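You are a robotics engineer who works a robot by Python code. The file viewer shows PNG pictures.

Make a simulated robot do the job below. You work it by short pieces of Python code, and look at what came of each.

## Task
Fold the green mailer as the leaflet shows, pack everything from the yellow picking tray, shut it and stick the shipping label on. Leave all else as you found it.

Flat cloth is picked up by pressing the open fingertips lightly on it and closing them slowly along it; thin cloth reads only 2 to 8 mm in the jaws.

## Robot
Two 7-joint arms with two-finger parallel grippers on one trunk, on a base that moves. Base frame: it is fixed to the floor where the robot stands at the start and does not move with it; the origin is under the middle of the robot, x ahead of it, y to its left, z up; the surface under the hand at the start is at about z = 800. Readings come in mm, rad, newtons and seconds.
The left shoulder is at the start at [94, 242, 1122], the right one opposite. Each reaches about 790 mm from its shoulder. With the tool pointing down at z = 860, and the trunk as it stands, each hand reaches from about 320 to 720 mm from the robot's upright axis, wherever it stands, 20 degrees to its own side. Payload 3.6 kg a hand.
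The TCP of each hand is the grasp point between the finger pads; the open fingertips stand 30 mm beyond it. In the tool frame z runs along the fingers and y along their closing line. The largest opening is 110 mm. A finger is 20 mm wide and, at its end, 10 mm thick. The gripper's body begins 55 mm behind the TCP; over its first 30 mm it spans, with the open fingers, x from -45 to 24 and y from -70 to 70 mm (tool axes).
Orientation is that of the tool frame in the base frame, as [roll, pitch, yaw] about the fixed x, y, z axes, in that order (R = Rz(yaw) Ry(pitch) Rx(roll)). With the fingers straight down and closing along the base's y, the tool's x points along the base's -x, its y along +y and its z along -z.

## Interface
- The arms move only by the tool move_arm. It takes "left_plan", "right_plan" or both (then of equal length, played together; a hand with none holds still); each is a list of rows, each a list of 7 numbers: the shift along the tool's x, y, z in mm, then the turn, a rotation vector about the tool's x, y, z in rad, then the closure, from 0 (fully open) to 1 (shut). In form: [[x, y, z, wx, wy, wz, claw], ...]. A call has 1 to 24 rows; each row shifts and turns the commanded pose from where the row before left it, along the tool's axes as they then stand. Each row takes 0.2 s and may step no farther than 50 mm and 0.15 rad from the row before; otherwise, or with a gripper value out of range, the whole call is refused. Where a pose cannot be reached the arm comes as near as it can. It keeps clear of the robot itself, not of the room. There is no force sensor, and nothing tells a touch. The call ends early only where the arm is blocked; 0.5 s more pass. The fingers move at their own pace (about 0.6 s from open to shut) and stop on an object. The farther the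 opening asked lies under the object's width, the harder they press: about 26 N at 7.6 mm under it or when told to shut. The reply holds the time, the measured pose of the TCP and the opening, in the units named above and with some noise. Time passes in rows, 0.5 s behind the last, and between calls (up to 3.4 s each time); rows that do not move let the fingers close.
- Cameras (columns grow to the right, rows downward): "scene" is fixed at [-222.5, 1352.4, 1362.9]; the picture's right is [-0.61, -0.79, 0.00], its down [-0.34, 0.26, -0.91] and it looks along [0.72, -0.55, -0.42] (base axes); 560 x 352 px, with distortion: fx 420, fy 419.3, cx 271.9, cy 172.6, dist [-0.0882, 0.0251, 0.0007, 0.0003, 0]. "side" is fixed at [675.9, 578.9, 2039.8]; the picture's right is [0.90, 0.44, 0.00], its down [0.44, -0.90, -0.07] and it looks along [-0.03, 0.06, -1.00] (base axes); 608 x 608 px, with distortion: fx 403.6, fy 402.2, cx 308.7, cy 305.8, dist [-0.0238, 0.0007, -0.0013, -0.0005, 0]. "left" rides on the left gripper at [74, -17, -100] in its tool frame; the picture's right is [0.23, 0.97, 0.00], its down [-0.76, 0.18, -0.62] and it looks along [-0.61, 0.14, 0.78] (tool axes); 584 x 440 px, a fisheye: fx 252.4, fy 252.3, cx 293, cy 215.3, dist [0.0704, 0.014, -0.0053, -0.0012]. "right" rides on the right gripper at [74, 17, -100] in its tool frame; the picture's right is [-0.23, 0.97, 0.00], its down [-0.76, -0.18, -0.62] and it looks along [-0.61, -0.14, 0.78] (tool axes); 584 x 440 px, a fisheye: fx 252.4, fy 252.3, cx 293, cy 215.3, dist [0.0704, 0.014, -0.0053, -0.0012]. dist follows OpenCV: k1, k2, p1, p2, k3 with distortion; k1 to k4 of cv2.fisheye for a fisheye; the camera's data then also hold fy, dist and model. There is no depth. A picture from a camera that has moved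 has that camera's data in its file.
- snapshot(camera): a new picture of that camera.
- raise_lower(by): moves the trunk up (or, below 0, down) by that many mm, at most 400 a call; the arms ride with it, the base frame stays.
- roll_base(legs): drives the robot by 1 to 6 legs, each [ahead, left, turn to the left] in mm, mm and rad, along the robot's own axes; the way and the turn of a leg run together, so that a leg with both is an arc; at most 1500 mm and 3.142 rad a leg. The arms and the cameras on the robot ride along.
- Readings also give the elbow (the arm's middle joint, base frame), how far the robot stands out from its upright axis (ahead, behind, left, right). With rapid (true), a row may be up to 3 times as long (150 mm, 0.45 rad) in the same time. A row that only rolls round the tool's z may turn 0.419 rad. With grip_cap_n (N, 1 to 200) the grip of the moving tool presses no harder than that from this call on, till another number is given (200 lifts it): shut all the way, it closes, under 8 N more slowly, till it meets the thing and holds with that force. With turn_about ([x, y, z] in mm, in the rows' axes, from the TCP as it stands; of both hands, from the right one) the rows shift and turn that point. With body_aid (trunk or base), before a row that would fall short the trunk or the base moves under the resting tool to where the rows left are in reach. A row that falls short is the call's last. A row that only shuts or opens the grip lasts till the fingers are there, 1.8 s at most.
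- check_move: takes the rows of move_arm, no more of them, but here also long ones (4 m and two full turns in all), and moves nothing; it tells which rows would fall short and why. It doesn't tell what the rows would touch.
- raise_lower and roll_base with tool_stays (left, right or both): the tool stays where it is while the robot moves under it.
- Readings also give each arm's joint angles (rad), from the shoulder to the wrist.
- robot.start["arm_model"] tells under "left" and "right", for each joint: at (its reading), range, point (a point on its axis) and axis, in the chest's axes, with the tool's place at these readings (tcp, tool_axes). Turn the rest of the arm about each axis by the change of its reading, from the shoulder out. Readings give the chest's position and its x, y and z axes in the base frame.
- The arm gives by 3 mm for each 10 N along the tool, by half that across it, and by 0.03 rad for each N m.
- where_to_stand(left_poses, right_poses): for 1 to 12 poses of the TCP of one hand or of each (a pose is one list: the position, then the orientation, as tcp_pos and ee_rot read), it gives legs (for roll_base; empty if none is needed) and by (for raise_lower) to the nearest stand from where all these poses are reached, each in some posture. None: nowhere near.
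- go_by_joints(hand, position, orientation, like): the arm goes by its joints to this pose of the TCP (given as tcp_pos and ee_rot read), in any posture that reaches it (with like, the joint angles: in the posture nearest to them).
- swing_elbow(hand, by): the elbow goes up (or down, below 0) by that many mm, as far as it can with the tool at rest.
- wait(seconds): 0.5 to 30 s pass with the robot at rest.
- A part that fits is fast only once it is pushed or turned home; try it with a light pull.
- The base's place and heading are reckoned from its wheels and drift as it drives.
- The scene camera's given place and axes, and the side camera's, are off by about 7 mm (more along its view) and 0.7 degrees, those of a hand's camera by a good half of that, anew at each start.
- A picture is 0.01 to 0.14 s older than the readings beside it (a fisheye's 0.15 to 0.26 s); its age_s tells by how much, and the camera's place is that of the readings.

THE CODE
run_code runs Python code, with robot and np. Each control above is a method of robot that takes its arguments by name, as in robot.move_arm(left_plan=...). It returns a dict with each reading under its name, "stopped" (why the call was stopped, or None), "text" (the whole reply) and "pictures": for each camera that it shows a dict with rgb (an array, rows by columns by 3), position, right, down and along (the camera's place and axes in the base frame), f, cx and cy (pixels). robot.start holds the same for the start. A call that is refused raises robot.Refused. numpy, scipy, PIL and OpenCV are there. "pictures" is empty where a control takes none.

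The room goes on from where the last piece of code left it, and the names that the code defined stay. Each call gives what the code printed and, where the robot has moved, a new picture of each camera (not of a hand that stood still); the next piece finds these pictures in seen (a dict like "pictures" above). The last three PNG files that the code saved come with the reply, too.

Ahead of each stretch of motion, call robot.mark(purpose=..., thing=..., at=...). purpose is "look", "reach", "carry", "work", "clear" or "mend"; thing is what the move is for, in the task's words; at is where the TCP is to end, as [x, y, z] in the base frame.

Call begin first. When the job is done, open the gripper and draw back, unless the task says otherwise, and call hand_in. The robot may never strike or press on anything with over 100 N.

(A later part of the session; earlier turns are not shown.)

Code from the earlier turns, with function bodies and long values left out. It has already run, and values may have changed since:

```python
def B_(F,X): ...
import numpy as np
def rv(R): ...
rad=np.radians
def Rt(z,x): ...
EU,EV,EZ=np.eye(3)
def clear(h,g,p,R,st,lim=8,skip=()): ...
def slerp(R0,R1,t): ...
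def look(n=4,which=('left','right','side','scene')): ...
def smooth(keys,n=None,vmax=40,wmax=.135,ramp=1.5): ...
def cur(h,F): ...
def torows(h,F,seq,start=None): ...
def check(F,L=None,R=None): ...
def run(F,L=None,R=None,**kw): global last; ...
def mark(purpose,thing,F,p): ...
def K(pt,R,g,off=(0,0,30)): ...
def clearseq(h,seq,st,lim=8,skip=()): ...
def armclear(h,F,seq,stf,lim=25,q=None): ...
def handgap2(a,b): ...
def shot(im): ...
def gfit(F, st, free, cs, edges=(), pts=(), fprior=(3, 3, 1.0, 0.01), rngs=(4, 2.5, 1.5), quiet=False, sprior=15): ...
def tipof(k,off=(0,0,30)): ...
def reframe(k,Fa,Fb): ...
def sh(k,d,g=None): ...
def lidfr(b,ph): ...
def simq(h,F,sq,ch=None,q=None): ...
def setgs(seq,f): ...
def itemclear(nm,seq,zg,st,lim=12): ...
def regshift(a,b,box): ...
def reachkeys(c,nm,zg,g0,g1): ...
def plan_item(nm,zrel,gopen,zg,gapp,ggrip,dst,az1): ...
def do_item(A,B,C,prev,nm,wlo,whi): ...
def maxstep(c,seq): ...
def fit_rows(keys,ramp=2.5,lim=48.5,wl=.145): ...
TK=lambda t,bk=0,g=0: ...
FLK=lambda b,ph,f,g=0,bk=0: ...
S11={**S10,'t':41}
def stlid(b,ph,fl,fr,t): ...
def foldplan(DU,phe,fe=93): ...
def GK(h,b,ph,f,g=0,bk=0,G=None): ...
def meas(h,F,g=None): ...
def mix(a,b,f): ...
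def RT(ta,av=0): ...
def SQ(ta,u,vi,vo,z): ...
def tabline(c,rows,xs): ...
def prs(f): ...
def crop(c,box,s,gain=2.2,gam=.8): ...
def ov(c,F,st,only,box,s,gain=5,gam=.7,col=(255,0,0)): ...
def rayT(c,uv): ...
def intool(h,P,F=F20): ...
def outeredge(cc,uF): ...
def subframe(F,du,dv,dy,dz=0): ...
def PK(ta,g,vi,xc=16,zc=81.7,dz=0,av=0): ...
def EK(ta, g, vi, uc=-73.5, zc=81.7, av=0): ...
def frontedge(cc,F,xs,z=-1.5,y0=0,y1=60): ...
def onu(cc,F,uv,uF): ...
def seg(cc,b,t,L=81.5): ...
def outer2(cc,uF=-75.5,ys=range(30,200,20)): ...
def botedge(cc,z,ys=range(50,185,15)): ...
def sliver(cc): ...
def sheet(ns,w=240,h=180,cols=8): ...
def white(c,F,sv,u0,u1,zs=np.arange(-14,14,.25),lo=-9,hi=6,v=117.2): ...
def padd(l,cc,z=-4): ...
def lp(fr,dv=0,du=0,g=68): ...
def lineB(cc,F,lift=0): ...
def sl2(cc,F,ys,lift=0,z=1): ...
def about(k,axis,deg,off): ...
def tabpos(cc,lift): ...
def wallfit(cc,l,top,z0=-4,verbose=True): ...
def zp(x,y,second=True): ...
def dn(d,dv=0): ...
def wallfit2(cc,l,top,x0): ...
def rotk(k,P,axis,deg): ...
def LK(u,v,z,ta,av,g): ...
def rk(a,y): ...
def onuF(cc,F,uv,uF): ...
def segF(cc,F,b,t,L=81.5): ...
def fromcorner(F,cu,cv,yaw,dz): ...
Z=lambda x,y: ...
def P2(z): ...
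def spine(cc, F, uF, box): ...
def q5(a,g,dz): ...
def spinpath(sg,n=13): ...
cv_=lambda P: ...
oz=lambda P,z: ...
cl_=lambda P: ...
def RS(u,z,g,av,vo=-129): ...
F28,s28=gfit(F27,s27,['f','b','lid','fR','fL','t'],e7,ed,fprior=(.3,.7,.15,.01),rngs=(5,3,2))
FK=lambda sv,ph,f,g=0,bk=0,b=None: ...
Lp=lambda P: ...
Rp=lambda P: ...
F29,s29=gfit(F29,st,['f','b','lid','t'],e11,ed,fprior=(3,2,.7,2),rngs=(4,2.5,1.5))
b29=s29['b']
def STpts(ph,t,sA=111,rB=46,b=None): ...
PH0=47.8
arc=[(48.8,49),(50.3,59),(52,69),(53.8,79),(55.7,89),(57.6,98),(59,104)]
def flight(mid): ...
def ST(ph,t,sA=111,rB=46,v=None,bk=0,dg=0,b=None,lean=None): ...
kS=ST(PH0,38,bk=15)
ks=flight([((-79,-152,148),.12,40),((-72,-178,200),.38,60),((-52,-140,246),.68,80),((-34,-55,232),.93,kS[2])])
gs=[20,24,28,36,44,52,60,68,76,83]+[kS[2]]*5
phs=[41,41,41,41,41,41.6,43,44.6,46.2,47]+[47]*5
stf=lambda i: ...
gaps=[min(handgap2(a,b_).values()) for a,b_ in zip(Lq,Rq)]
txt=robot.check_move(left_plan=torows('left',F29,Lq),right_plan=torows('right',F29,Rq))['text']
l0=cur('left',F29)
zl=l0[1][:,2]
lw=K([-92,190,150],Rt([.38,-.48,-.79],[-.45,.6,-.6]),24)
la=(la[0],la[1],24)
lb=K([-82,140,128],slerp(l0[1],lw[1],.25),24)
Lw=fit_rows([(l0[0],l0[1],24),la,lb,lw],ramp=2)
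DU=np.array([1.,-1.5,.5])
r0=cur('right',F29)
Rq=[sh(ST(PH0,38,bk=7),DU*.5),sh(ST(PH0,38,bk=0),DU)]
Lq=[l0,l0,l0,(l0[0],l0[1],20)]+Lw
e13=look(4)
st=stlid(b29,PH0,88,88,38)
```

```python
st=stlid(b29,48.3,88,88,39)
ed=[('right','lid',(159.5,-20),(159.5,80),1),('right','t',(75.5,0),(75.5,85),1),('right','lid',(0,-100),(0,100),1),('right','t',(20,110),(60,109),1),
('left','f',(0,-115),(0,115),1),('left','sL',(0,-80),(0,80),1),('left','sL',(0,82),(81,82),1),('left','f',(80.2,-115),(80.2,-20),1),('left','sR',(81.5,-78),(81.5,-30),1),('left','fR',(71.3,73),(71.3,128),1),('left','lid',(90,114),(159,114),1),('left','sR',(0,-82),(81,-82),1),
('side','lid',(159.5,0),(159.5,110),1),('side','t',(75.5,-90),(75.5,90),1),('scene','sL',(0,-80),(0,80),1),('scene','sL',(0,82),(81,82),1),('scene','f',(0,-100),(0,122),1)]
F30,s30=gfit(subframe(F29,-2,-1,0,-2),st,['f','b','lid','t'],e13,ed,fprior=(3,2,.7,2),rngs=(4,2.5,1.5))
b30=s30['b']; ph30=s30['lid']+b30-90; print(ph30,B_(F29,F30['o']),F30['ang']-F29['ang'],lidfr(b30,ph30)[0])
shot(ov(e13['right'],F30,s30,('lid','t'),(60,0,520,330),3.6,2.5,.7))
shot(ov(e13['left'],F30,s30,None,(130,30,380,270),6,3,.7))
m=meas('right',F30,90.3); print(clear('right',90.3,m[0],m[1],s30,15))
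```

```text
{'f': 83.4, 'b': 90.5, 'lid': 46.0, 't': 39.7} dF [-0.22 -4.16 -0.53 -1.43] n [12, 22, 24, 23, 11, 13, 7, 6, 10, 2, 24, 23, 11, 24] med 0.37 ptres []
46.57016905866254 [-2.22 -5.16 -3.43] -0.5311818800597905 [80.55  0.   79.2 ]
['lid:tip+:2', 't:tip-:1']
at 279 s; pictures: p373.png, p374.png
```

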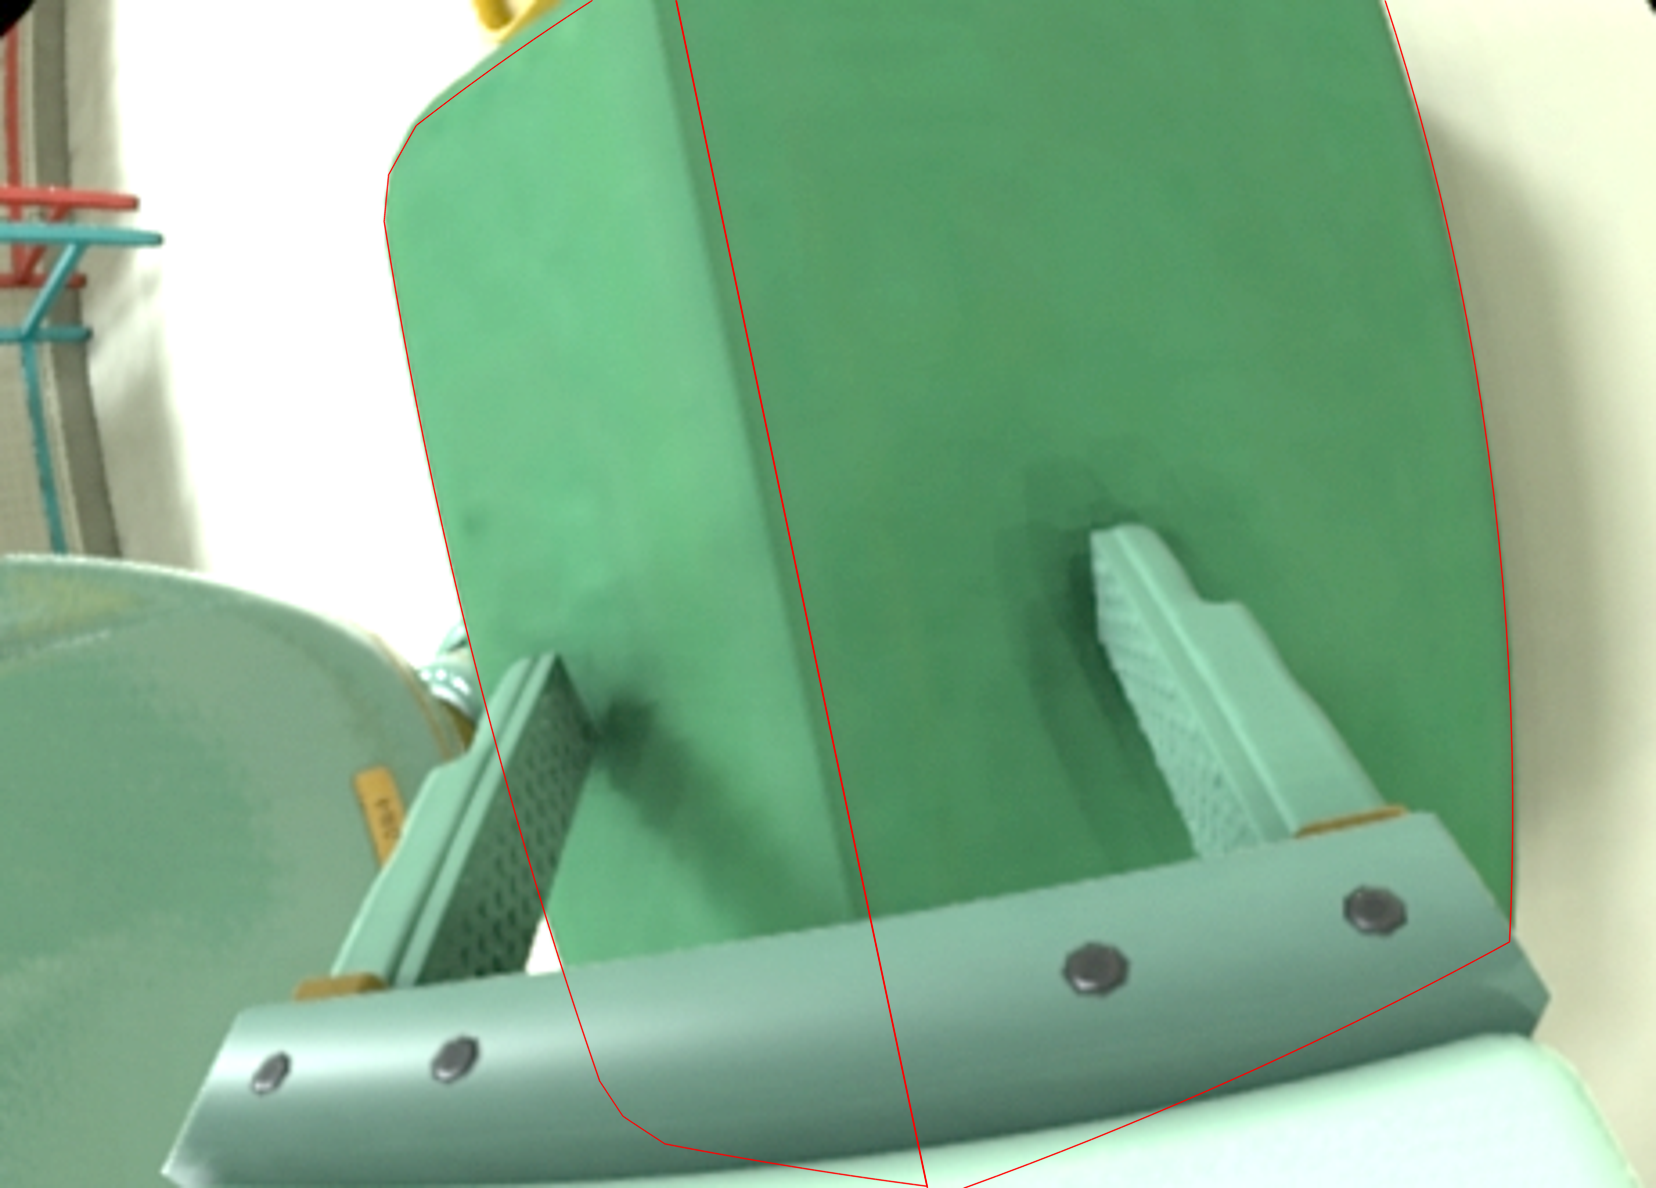

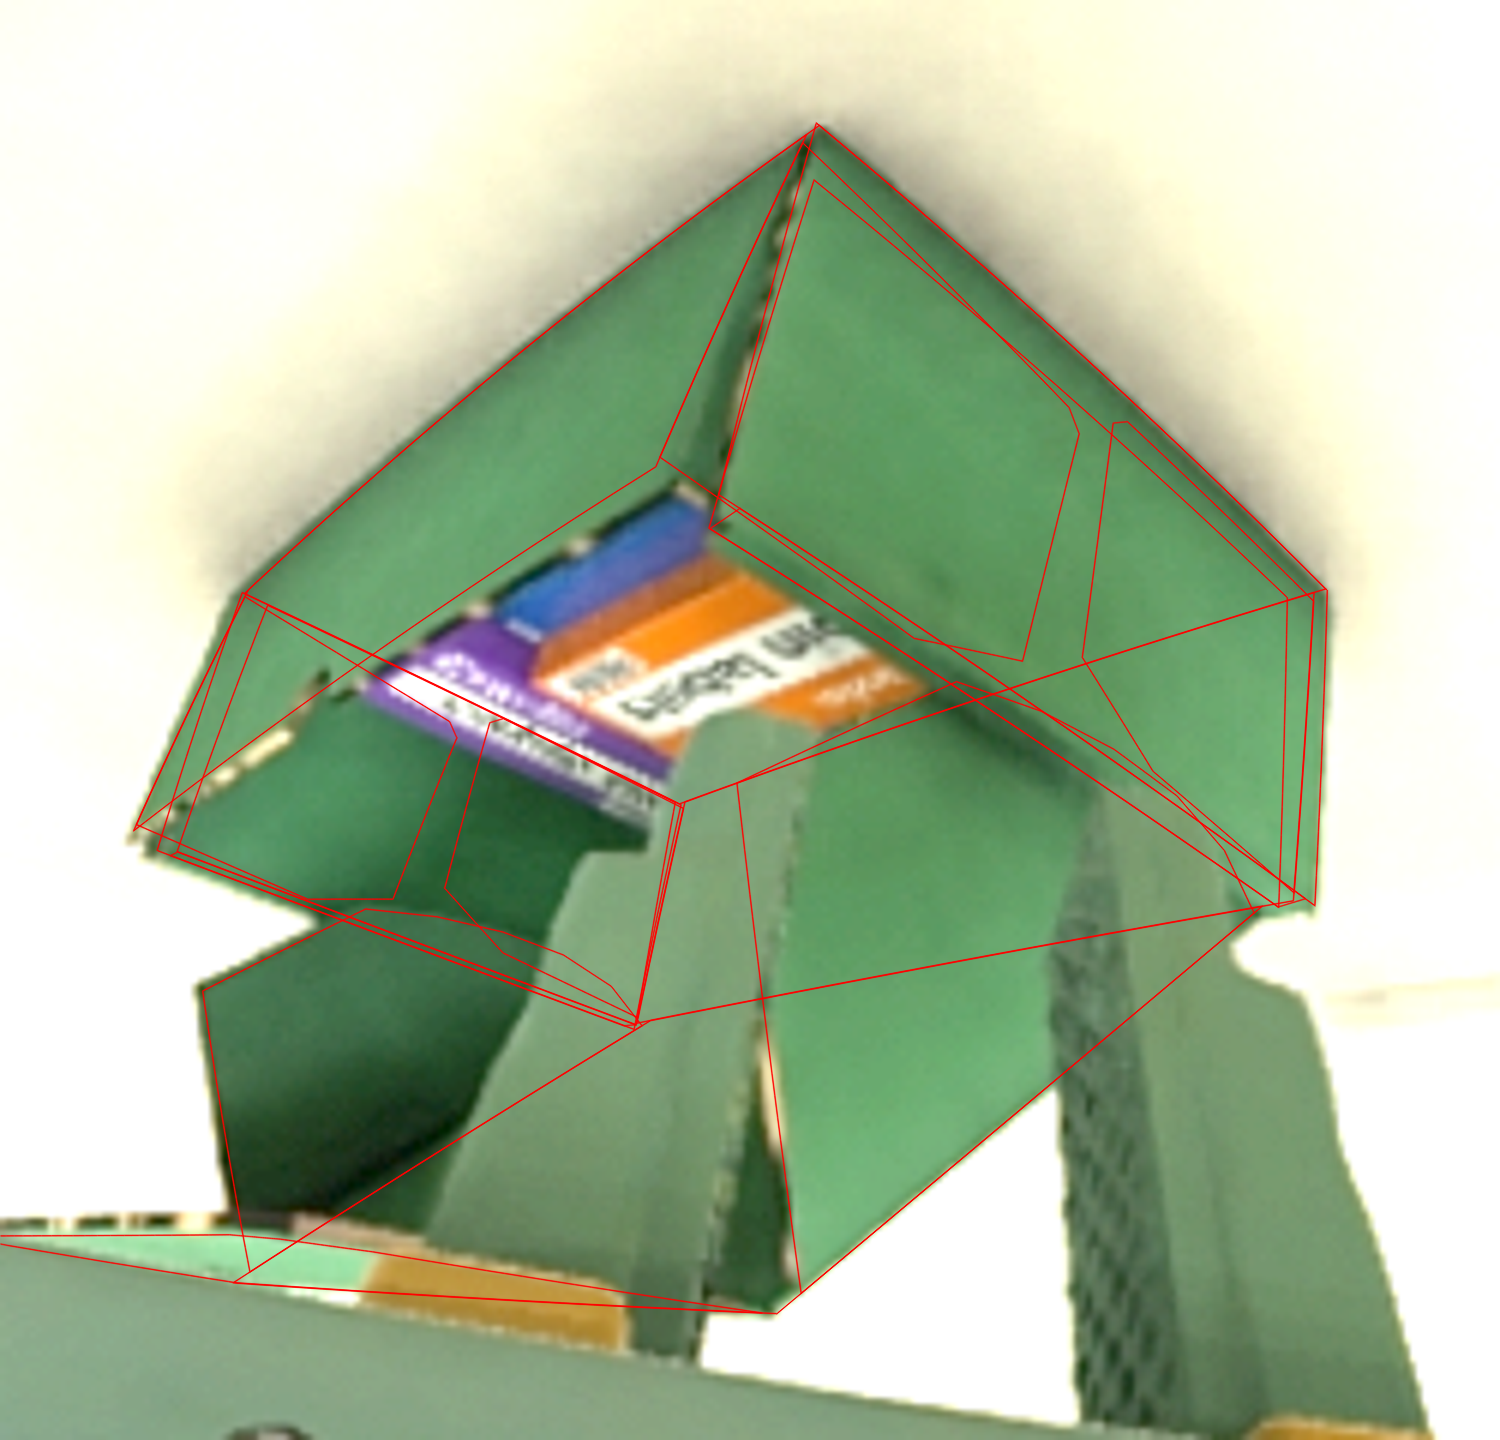

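```python
F31=subframe(F29,-2.5,-3,-0.3,-2); b29=90.2; S11.update(f=87); V0=-10.5
DU=np.array([1.5,0,.5])
arc=[(48.6,47),(50,57.5),(51.6,68),(53.3,78.5),(55,89),(56.7,98.5),(58,105)]
Rq=[sh(ST(p,t,dg=-.7),DU) for p,t in arc]
r0=cur('right',F31); print(tipof(r0),[(tipof(k).tolist(),round(k[2],1)) for k in Rq],maxstep(r0,Rq))
gs=[k[2] for k in Rq]; gl=[86.8,83.6,80,75.3,70,64.5,58.8]; print(np.round(gs,1))
Rq=[(k[0],k[1],g) for k,g in zip(Rq,gl)]
print(STpts(58,105)[2])
mark('work','lid and tuck',F31,Rq[-1][0])
run(F31,None,Rq)
e14=look(4)
st=stlid(b29,58,88,88,105)
shot(ov(e14['right'],F31,st,('lid','t','f'),(60,0,520,330),3.6,2.5,.7))
shot(np.hstack([ov(e14['left'],F31,st,('lid','t','f','sL'),(130,30,330,260),4.5,3,.7),crop(e14['left'],(130,30,330,260),4.5,3,.7)]))
shot(np.hstack([ov(e14['side'],F31,st,('lid','t','f'),(175,275,305,405),7,2.,.7),ov(e14['scene'],F31,st,('base','sL','f','b','lid','t'),(285,80,415,210),7,2.2,.7)]))
```

```text
[-36.3 -10.7 178.2] [([-40.5, -10.5, 171.0], np.float64(86.9)), ([-42.1, -10.5, 163.9], np.float64(83.3)), ([-43.1, -10.5, 156.6], np.float64(78.9)), ([-43.2, -10.5, 149.4], np.float64(74.0)), ([-42.4, -10.5, 142.7], np.float64(68.3)), ([-41.2, -10.5, 137.0], np.float64(62.8)), ([-40.2, -10.5, 133.1], np.float64(58.7))] (np.float64(9.10118823362832), np.float64(0.11766445808504436))
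[86.9 83.3 78.9 74.  68.3 62.8 58.7]
[-76.32   0.    91.52]
left tip [-90.5 192.6 153.5] err [-0.   0.1  1.4] [-0.3 -0.   0.1] gap 24.6 q [ 1.68  1.35 -1.46  2.07  2.   -1.11  0.05] elb [-414.  465.  320.]
right tip [-41.6  -8.5 132. ] err [-1.2  2.  -1.1] [-0.1  0.3  0.1] gap 58.9 q [ 2.15  0.21 -2.07  1.66 -1.64  0.74 -0.4 ] elb [-207. -355.  426.]
t 280.7 chest [31.5, 273.0, 1129.2]
at 281 s; pictures: scene, right, side, p375.png, p376.png, p377.png
```

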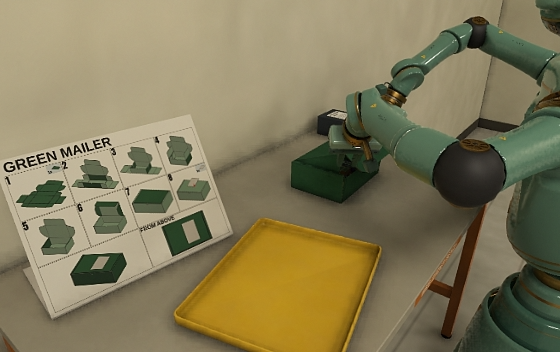

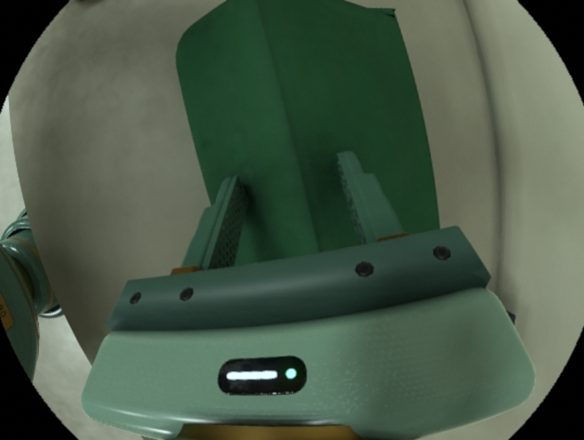

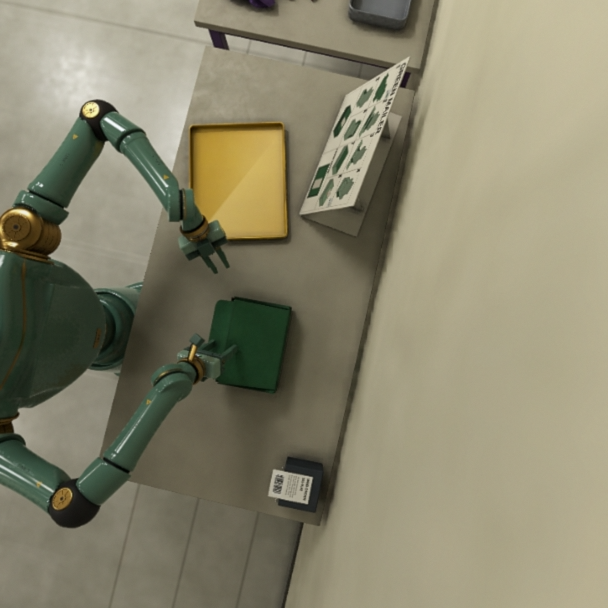

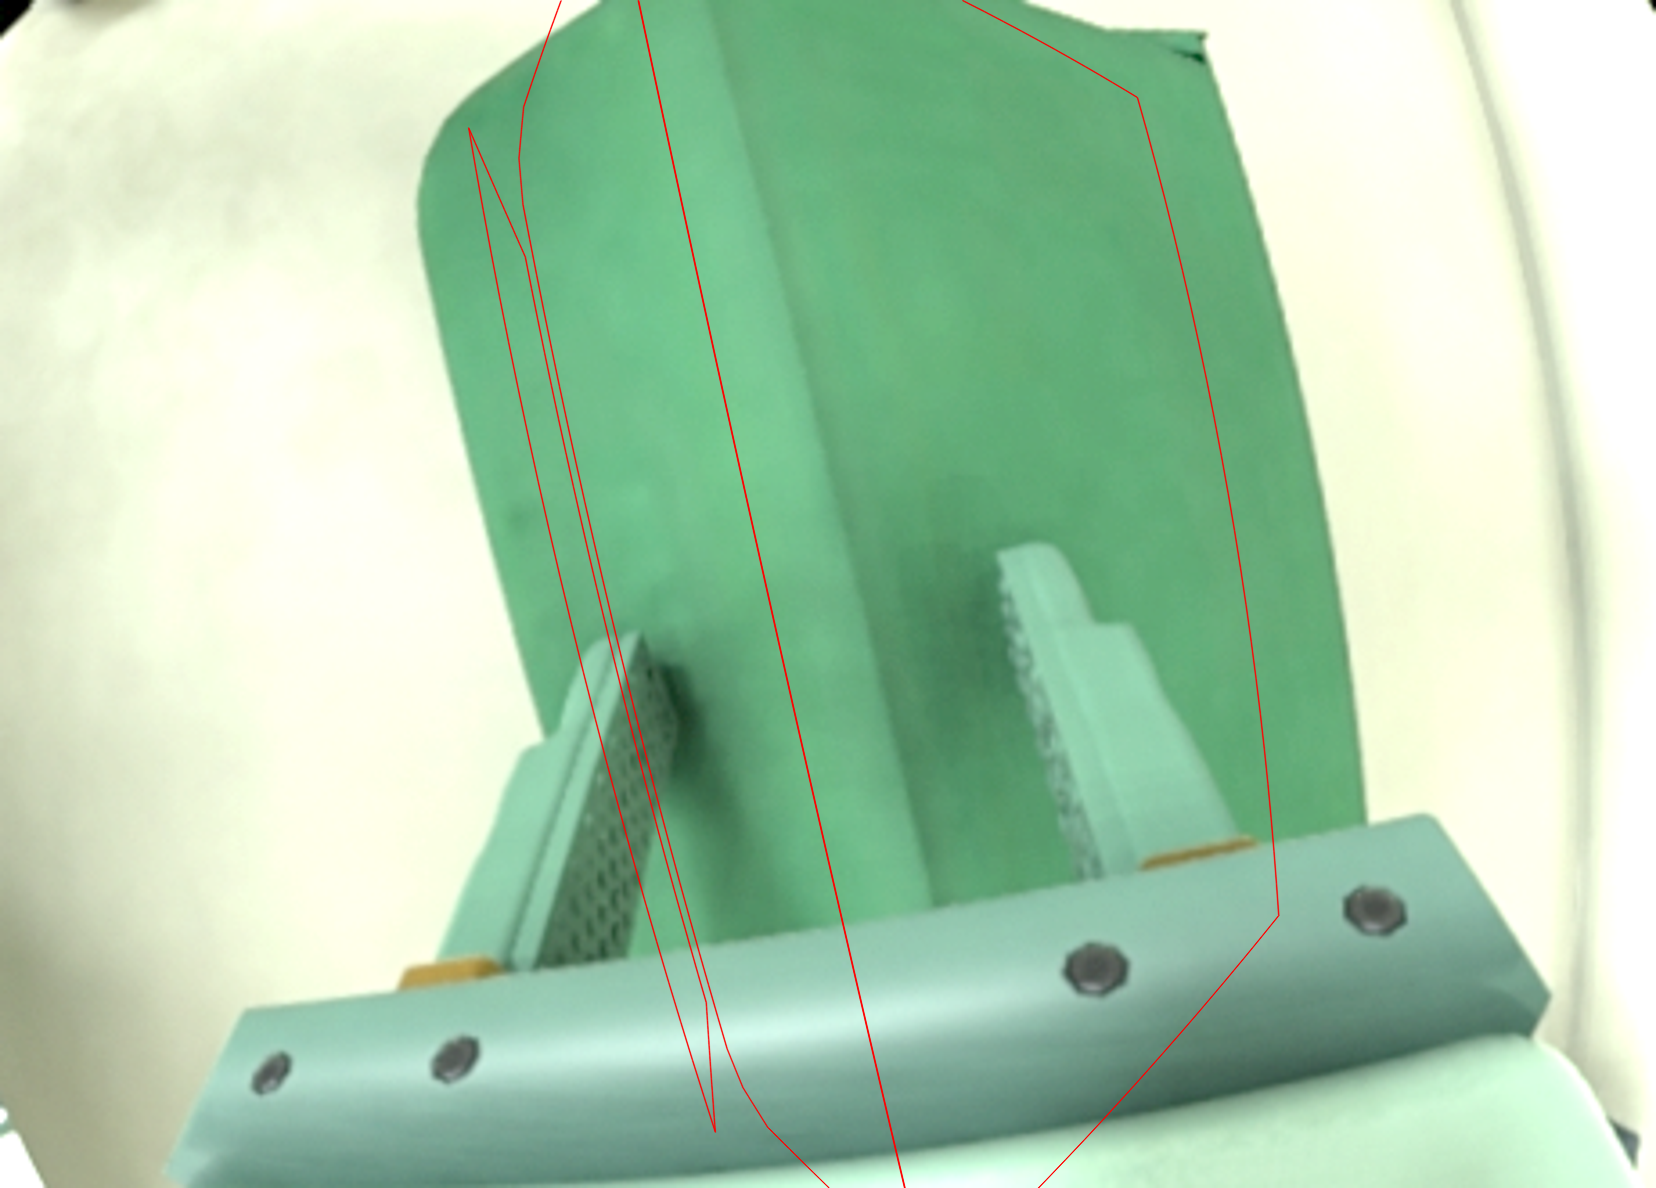

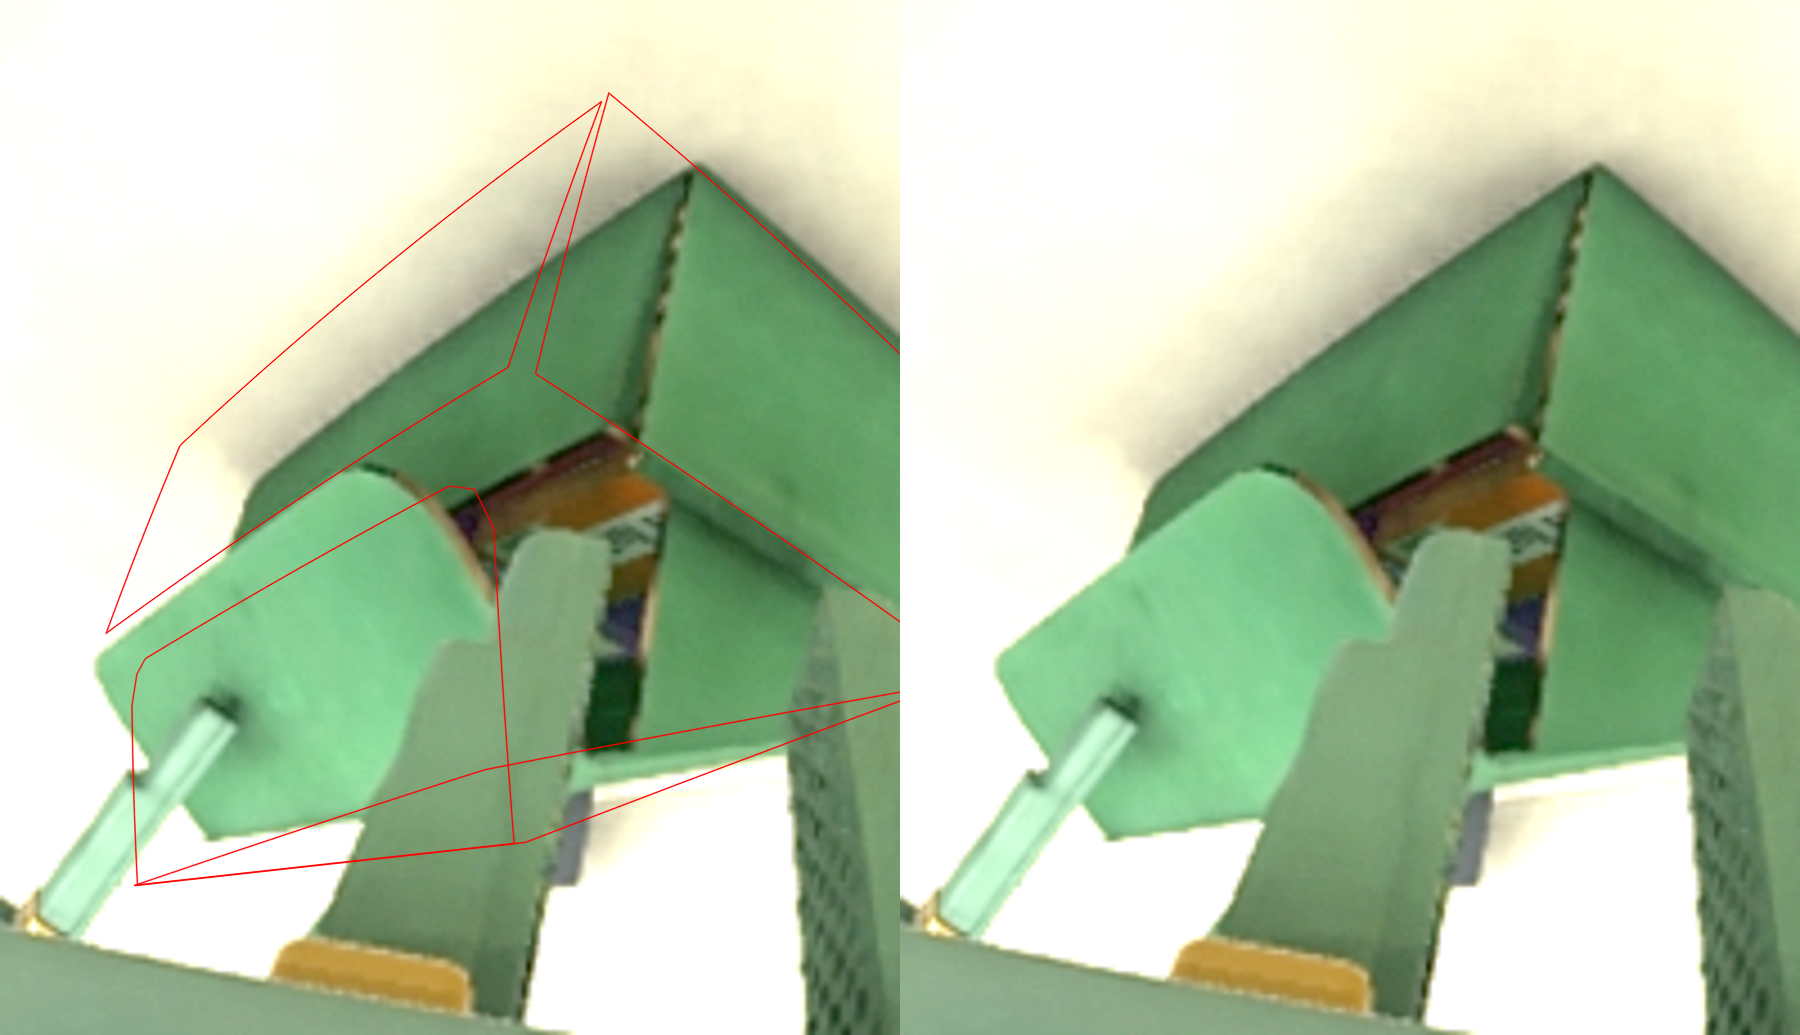

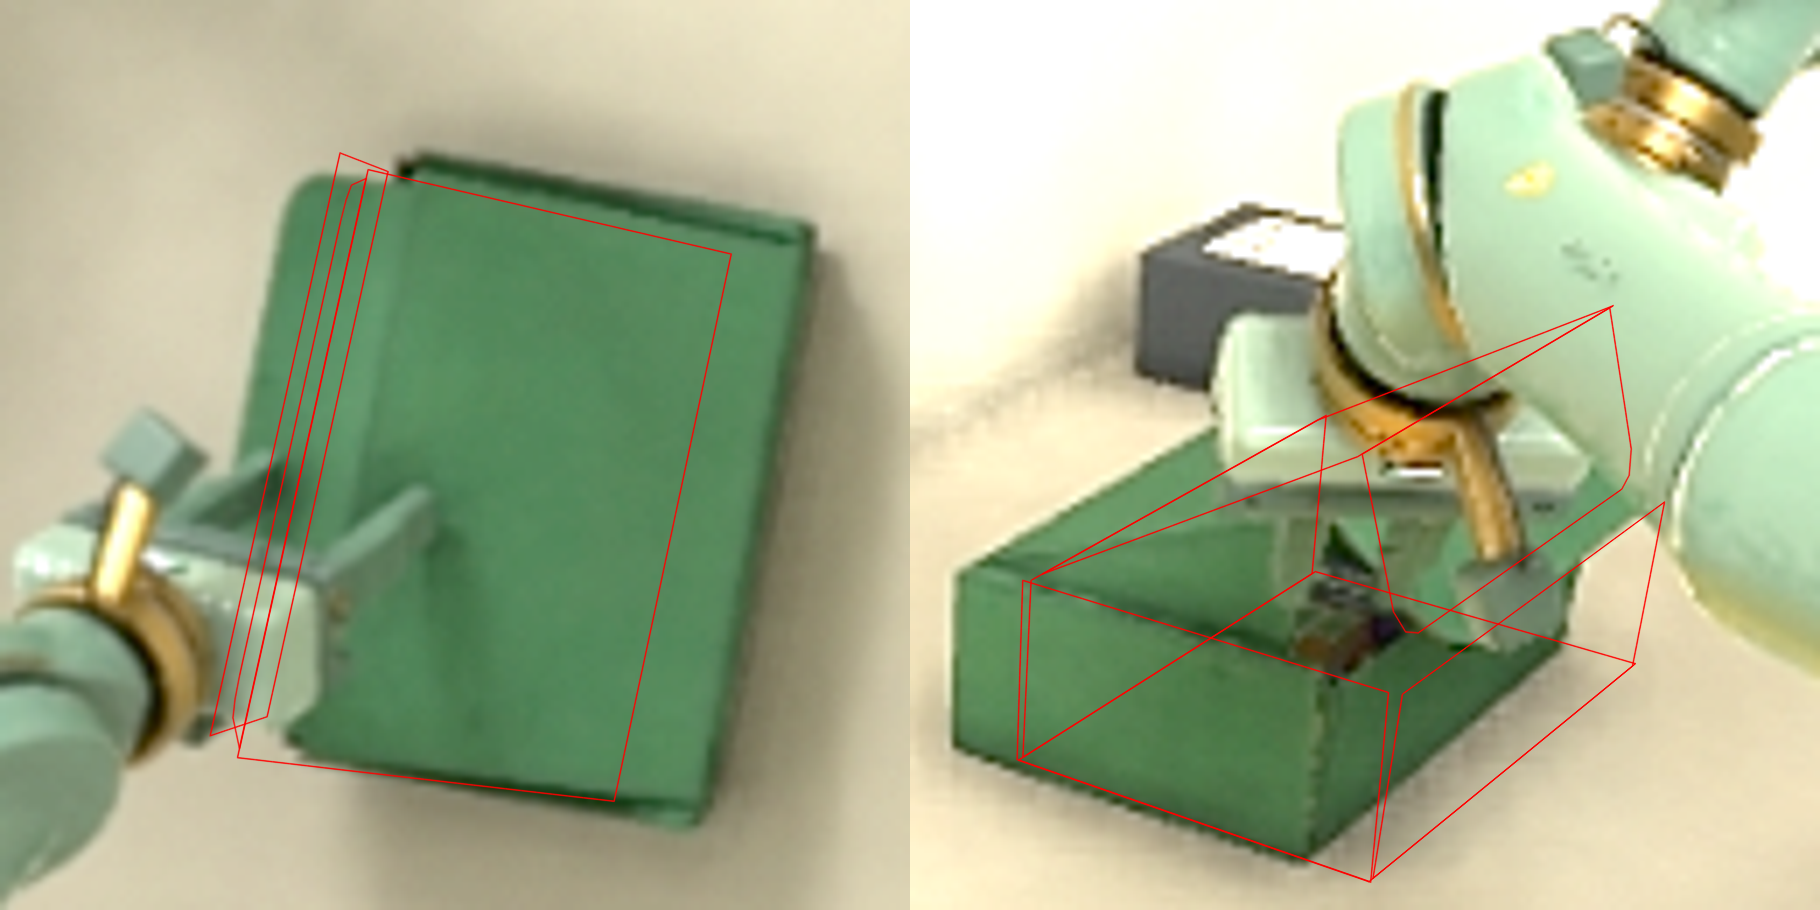

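```python
st=stlid(90.2,69,88,88,56)
F32=subframe(F31,28,2,0,0)
ed=[('right','lid',(159.5,-20),(159.5,80),1),('right','t',(75.5,10),(75.5,85),1),('right','lid',(0,-70),(0,100),1),('right','t',(45,110),(62,109),1),
('left','f',(0,-115),(0,115),1),('left','sL',(0,-80),(0,80),1),('left','sL',(0,82),(81,82),1),('left','t',(75.5,-90),(75.5,90),1),('left','t',(0,-110.5),(62,-109),1),('left','t',(0,-110),(0,-10),1),('left','sL',(10,-82),(75,-82),1),
('side','lid',(159.5,0),(159.5,110),1),('side','t',(75.5,10),(75.5,90),1),('side','b',(0,-114),(0,114),1),('scene','sL',(0,-80),(0,80),1),('scene','sL',(0,82),(81,82),1),('scene','f',(0,-100),(0,122),1)]
pts=[('left','t',(0,-110.5),np.array([210,840])/4.5+[130,30]-.5),('left','sL',(0,-82),np.array([700,163])/4.5+[130,30]-.5)]
F32,s32=gfit(F32,st,['b','lid','t'],e14,ed,pts,fprior=(6,4,1.5,1),rngs=(8,5,3,2))
b32=s32['b']; ph32=s32['lid']+b32-90; print(ph32,B_(F31,F32['o']),F32['ang']-F31['ang'],lidfr(b32,ph32)[0])
shot(ov(e14['right'],F32,s32,('lid','t','sL'),(60,0,520,330),3.6,2.5,.7))
shot(ov(e14['left'],F32,s32,('lid','t','f','sL','fL'),(130,40,400,240),6,3,.7))
shot(np.hstack([ov(e14['side'],F32,s32,('lid','t','f','sL','b'),(175,275,305,405),7,2.,.7),ov(e14['scene'],F32,s32,('base','sL','f','b','lid','t'),(280,90,410,220),7,2.2,.7)]))
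m=meas('right',F32,58.9); print(clear('right',58.9,m[0],m[1],s32,25))
for sg in (-1,1): print((m[0]+m[1]@[-8,sg*29.5,30]).round(1))
print([x[[0,2]].round(1) for x in STpts(ph32,s32['t'],b=b32)])
```

```text
{'b': 89.8, 'lid': 66.9, 't': 59.4} dF [2.81 2.08 1.49 0.09] n [11, 24, 3, 24, 23, 11, 17, 7, 12, 9, 11, 24, 23, 11, 24] med 0.1 ptres [ 0.7  0.4 -0.2 -0.3]
66.76103601701317 [30.81  4.08  0.09] 1.4902594818648414 [81.55  0.   79.2 ]
['lid:tip+:3', 't:tip-:1']
[-99.7 -17.3 119.3]
[-43.7 -18.6 137.9]
[array([-20. , 124.1]), array([-102.8,  115.9]), array([-126. ,   97.6]), array([-65. , 142.1])]
at 281 s; pictures: p378.png, p379.png, p380.png
```

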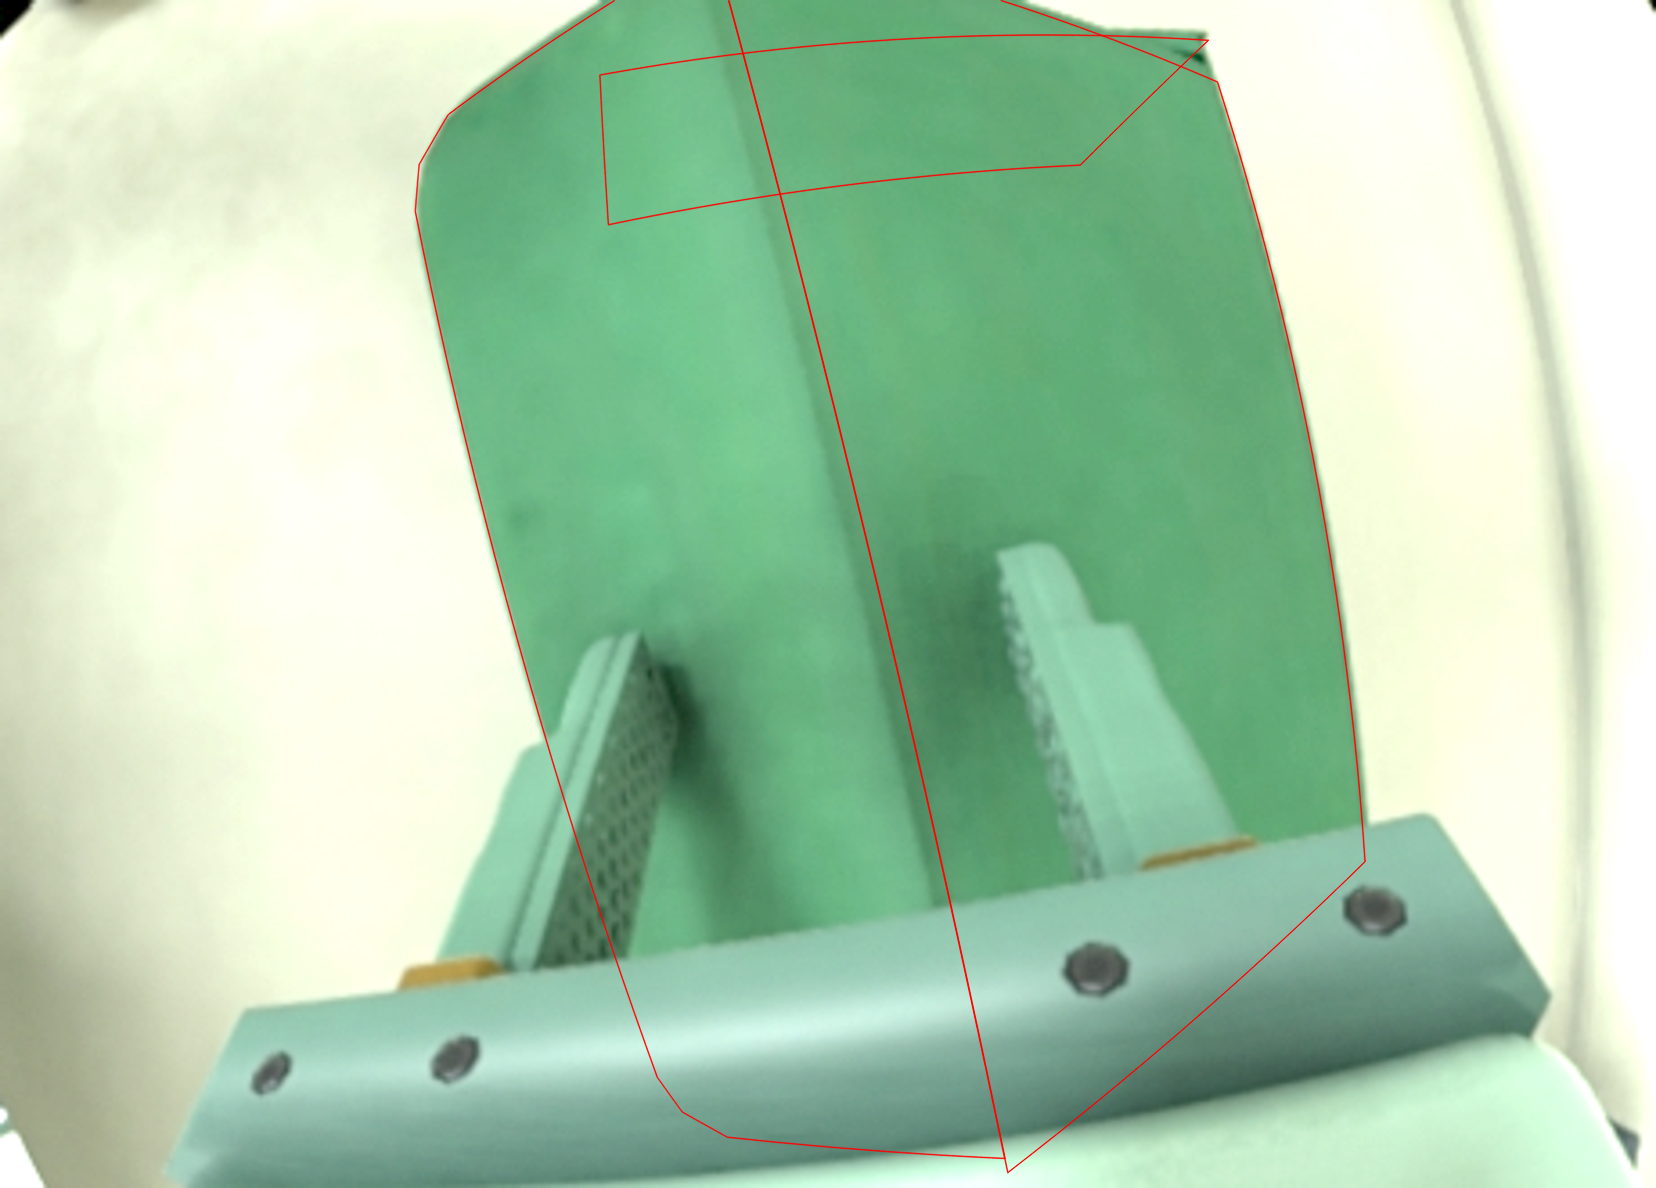

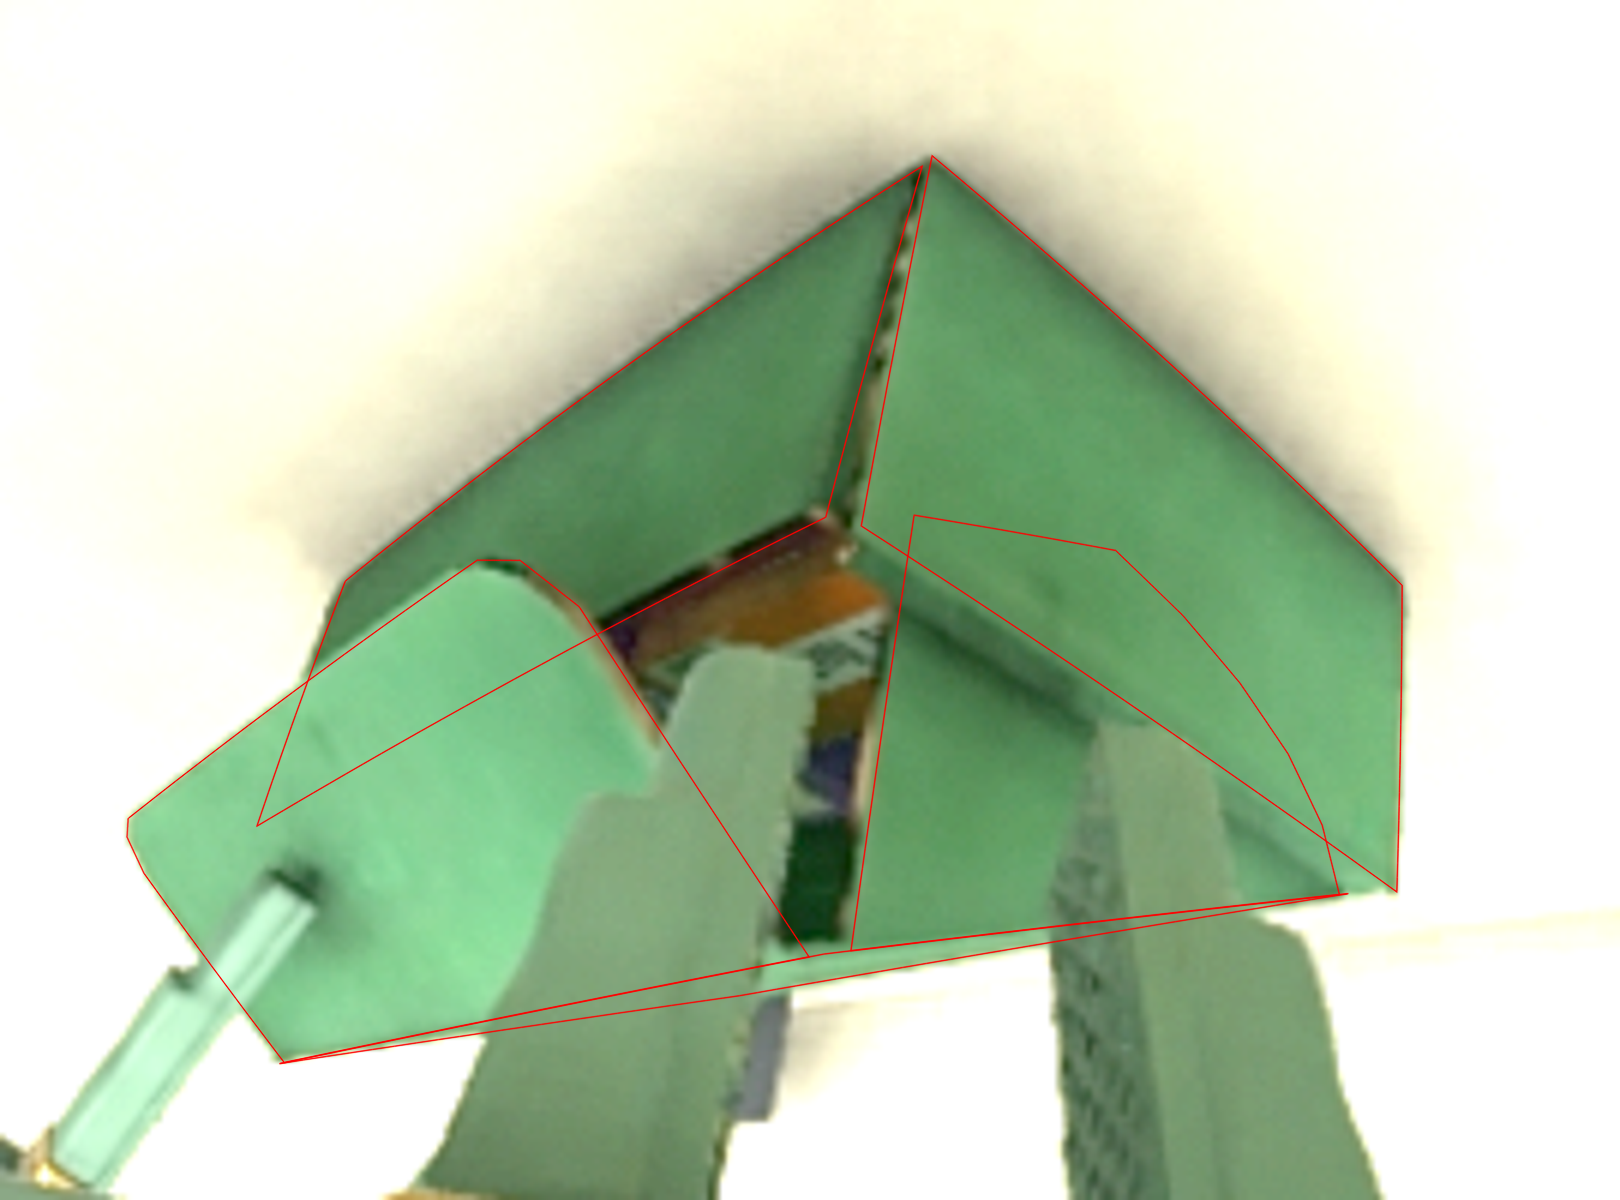

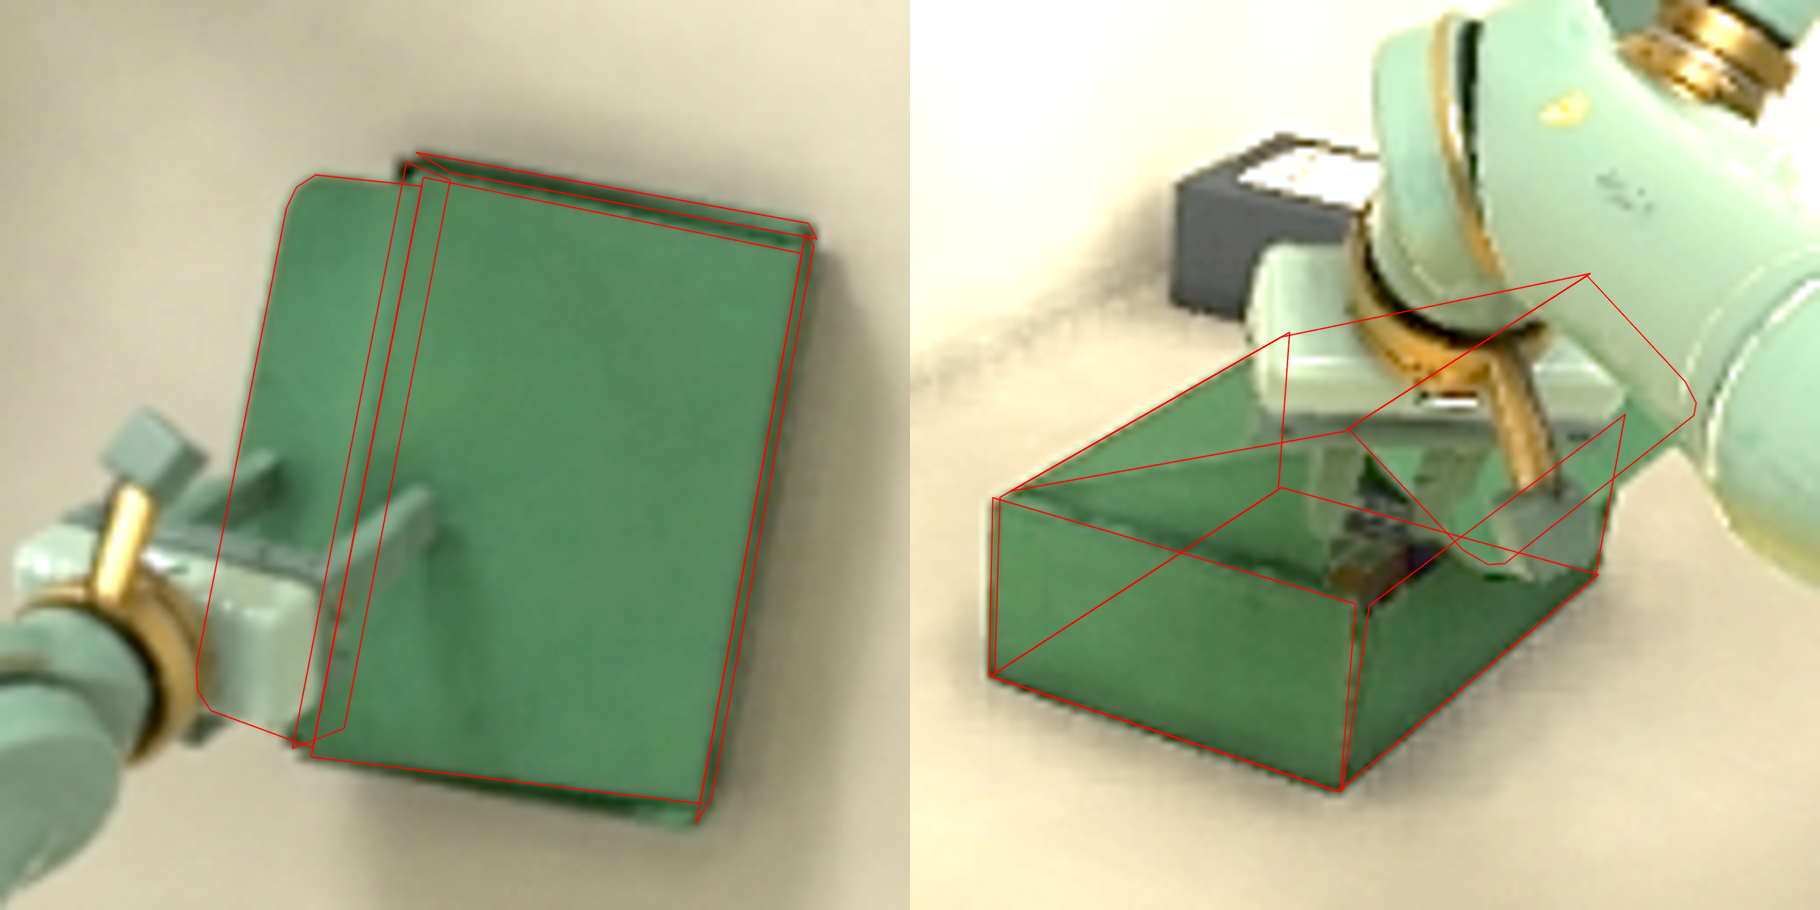

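```python
lam=13
RH=Rt([0,-np.sin(rad(lam)),-np.cos(rad(lam))],EV)
HK=lambda z,v=129.3,u=-5,g=80: K([u,v,z],RH,g)
l0=cur('left',F32); print(tipof(l0),np.degrees(np.linalg.norm(rv(l0[1].T@RH))))
Lq=fit_rows([l0,K([-40,150,122],slerp(l0[1],RH,.75),70),HK(93,131.5)],ramp=1.5)
Lq=setgs(Lq,lambda i,g:min(80,34+10*i))
print([(tipof(k).tolist(),k[2]) for k in Lq])
clearseq('left',Lq+[HK(81)],s32,14)
print(simq('left',F32,[l0]+Lq+[HK(75)])[0]); armclear('left',F32,Lq,s32)
print([min(handgap2(a,cur('right',F32)).values()) for a in Lq])
print(clear('left',80,*HK(80)[:2],stlid(90,57,88,88,105),25))
check(F32,Lq+[HK(75)])
```

```text
[-116.4  191.5  151.9] 43.54671993864886
[([-111.9, 189.0, 151.3], 34.0), ([-96.5, 180.4, 147.2], 44.0), ([-78.8, 170.7, 140.4], 54.0), ([-59.2, 160.1, 131.5], 64.0), ([-38.2, 149.1, 121.0], 74.0), ([-13.8, 136.1, 101.1], 80.0), ([-5.0, 131.5, 93.0], 80.0)]
left 5 ['lid:tip+:13', 'fL:tip-:8']
left 6 ['lid:tip+:7', 'fL:tip-:5', 'sL:tip-:12', 'aL:tip-:12', 'iL:tip-:13']
left 7 ['eFL:tip-:5', 'eBL:tip+:6', 'lid:tip+:7', 'fL:tip-:3', 'sL:tip+:-0', 'aL:tip+:-0', 'iL:tip+:1']
1:q4 0.48 | 2:q4 0.59 | 3:q4 0.72 | 4:q5 0.69 | 5:q5 0.67 | 6:q5 0.68 | 7:q5 0.70 | 8:q5 0.75
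[161, 148, 137, 129, 121, 115, 112]
['eFL:tip-:4', 'eBL:tip+:5', 'lid:tip+:9', 'fL:tip-:2', 't:body:13', 'sL:tip+:-1', 'aL:tip+:-1', 'iL:tip+:-0']
left 8 rows, max step 35.7 0.134
every row is in reach
at 281 s; pictures: scene, side
```

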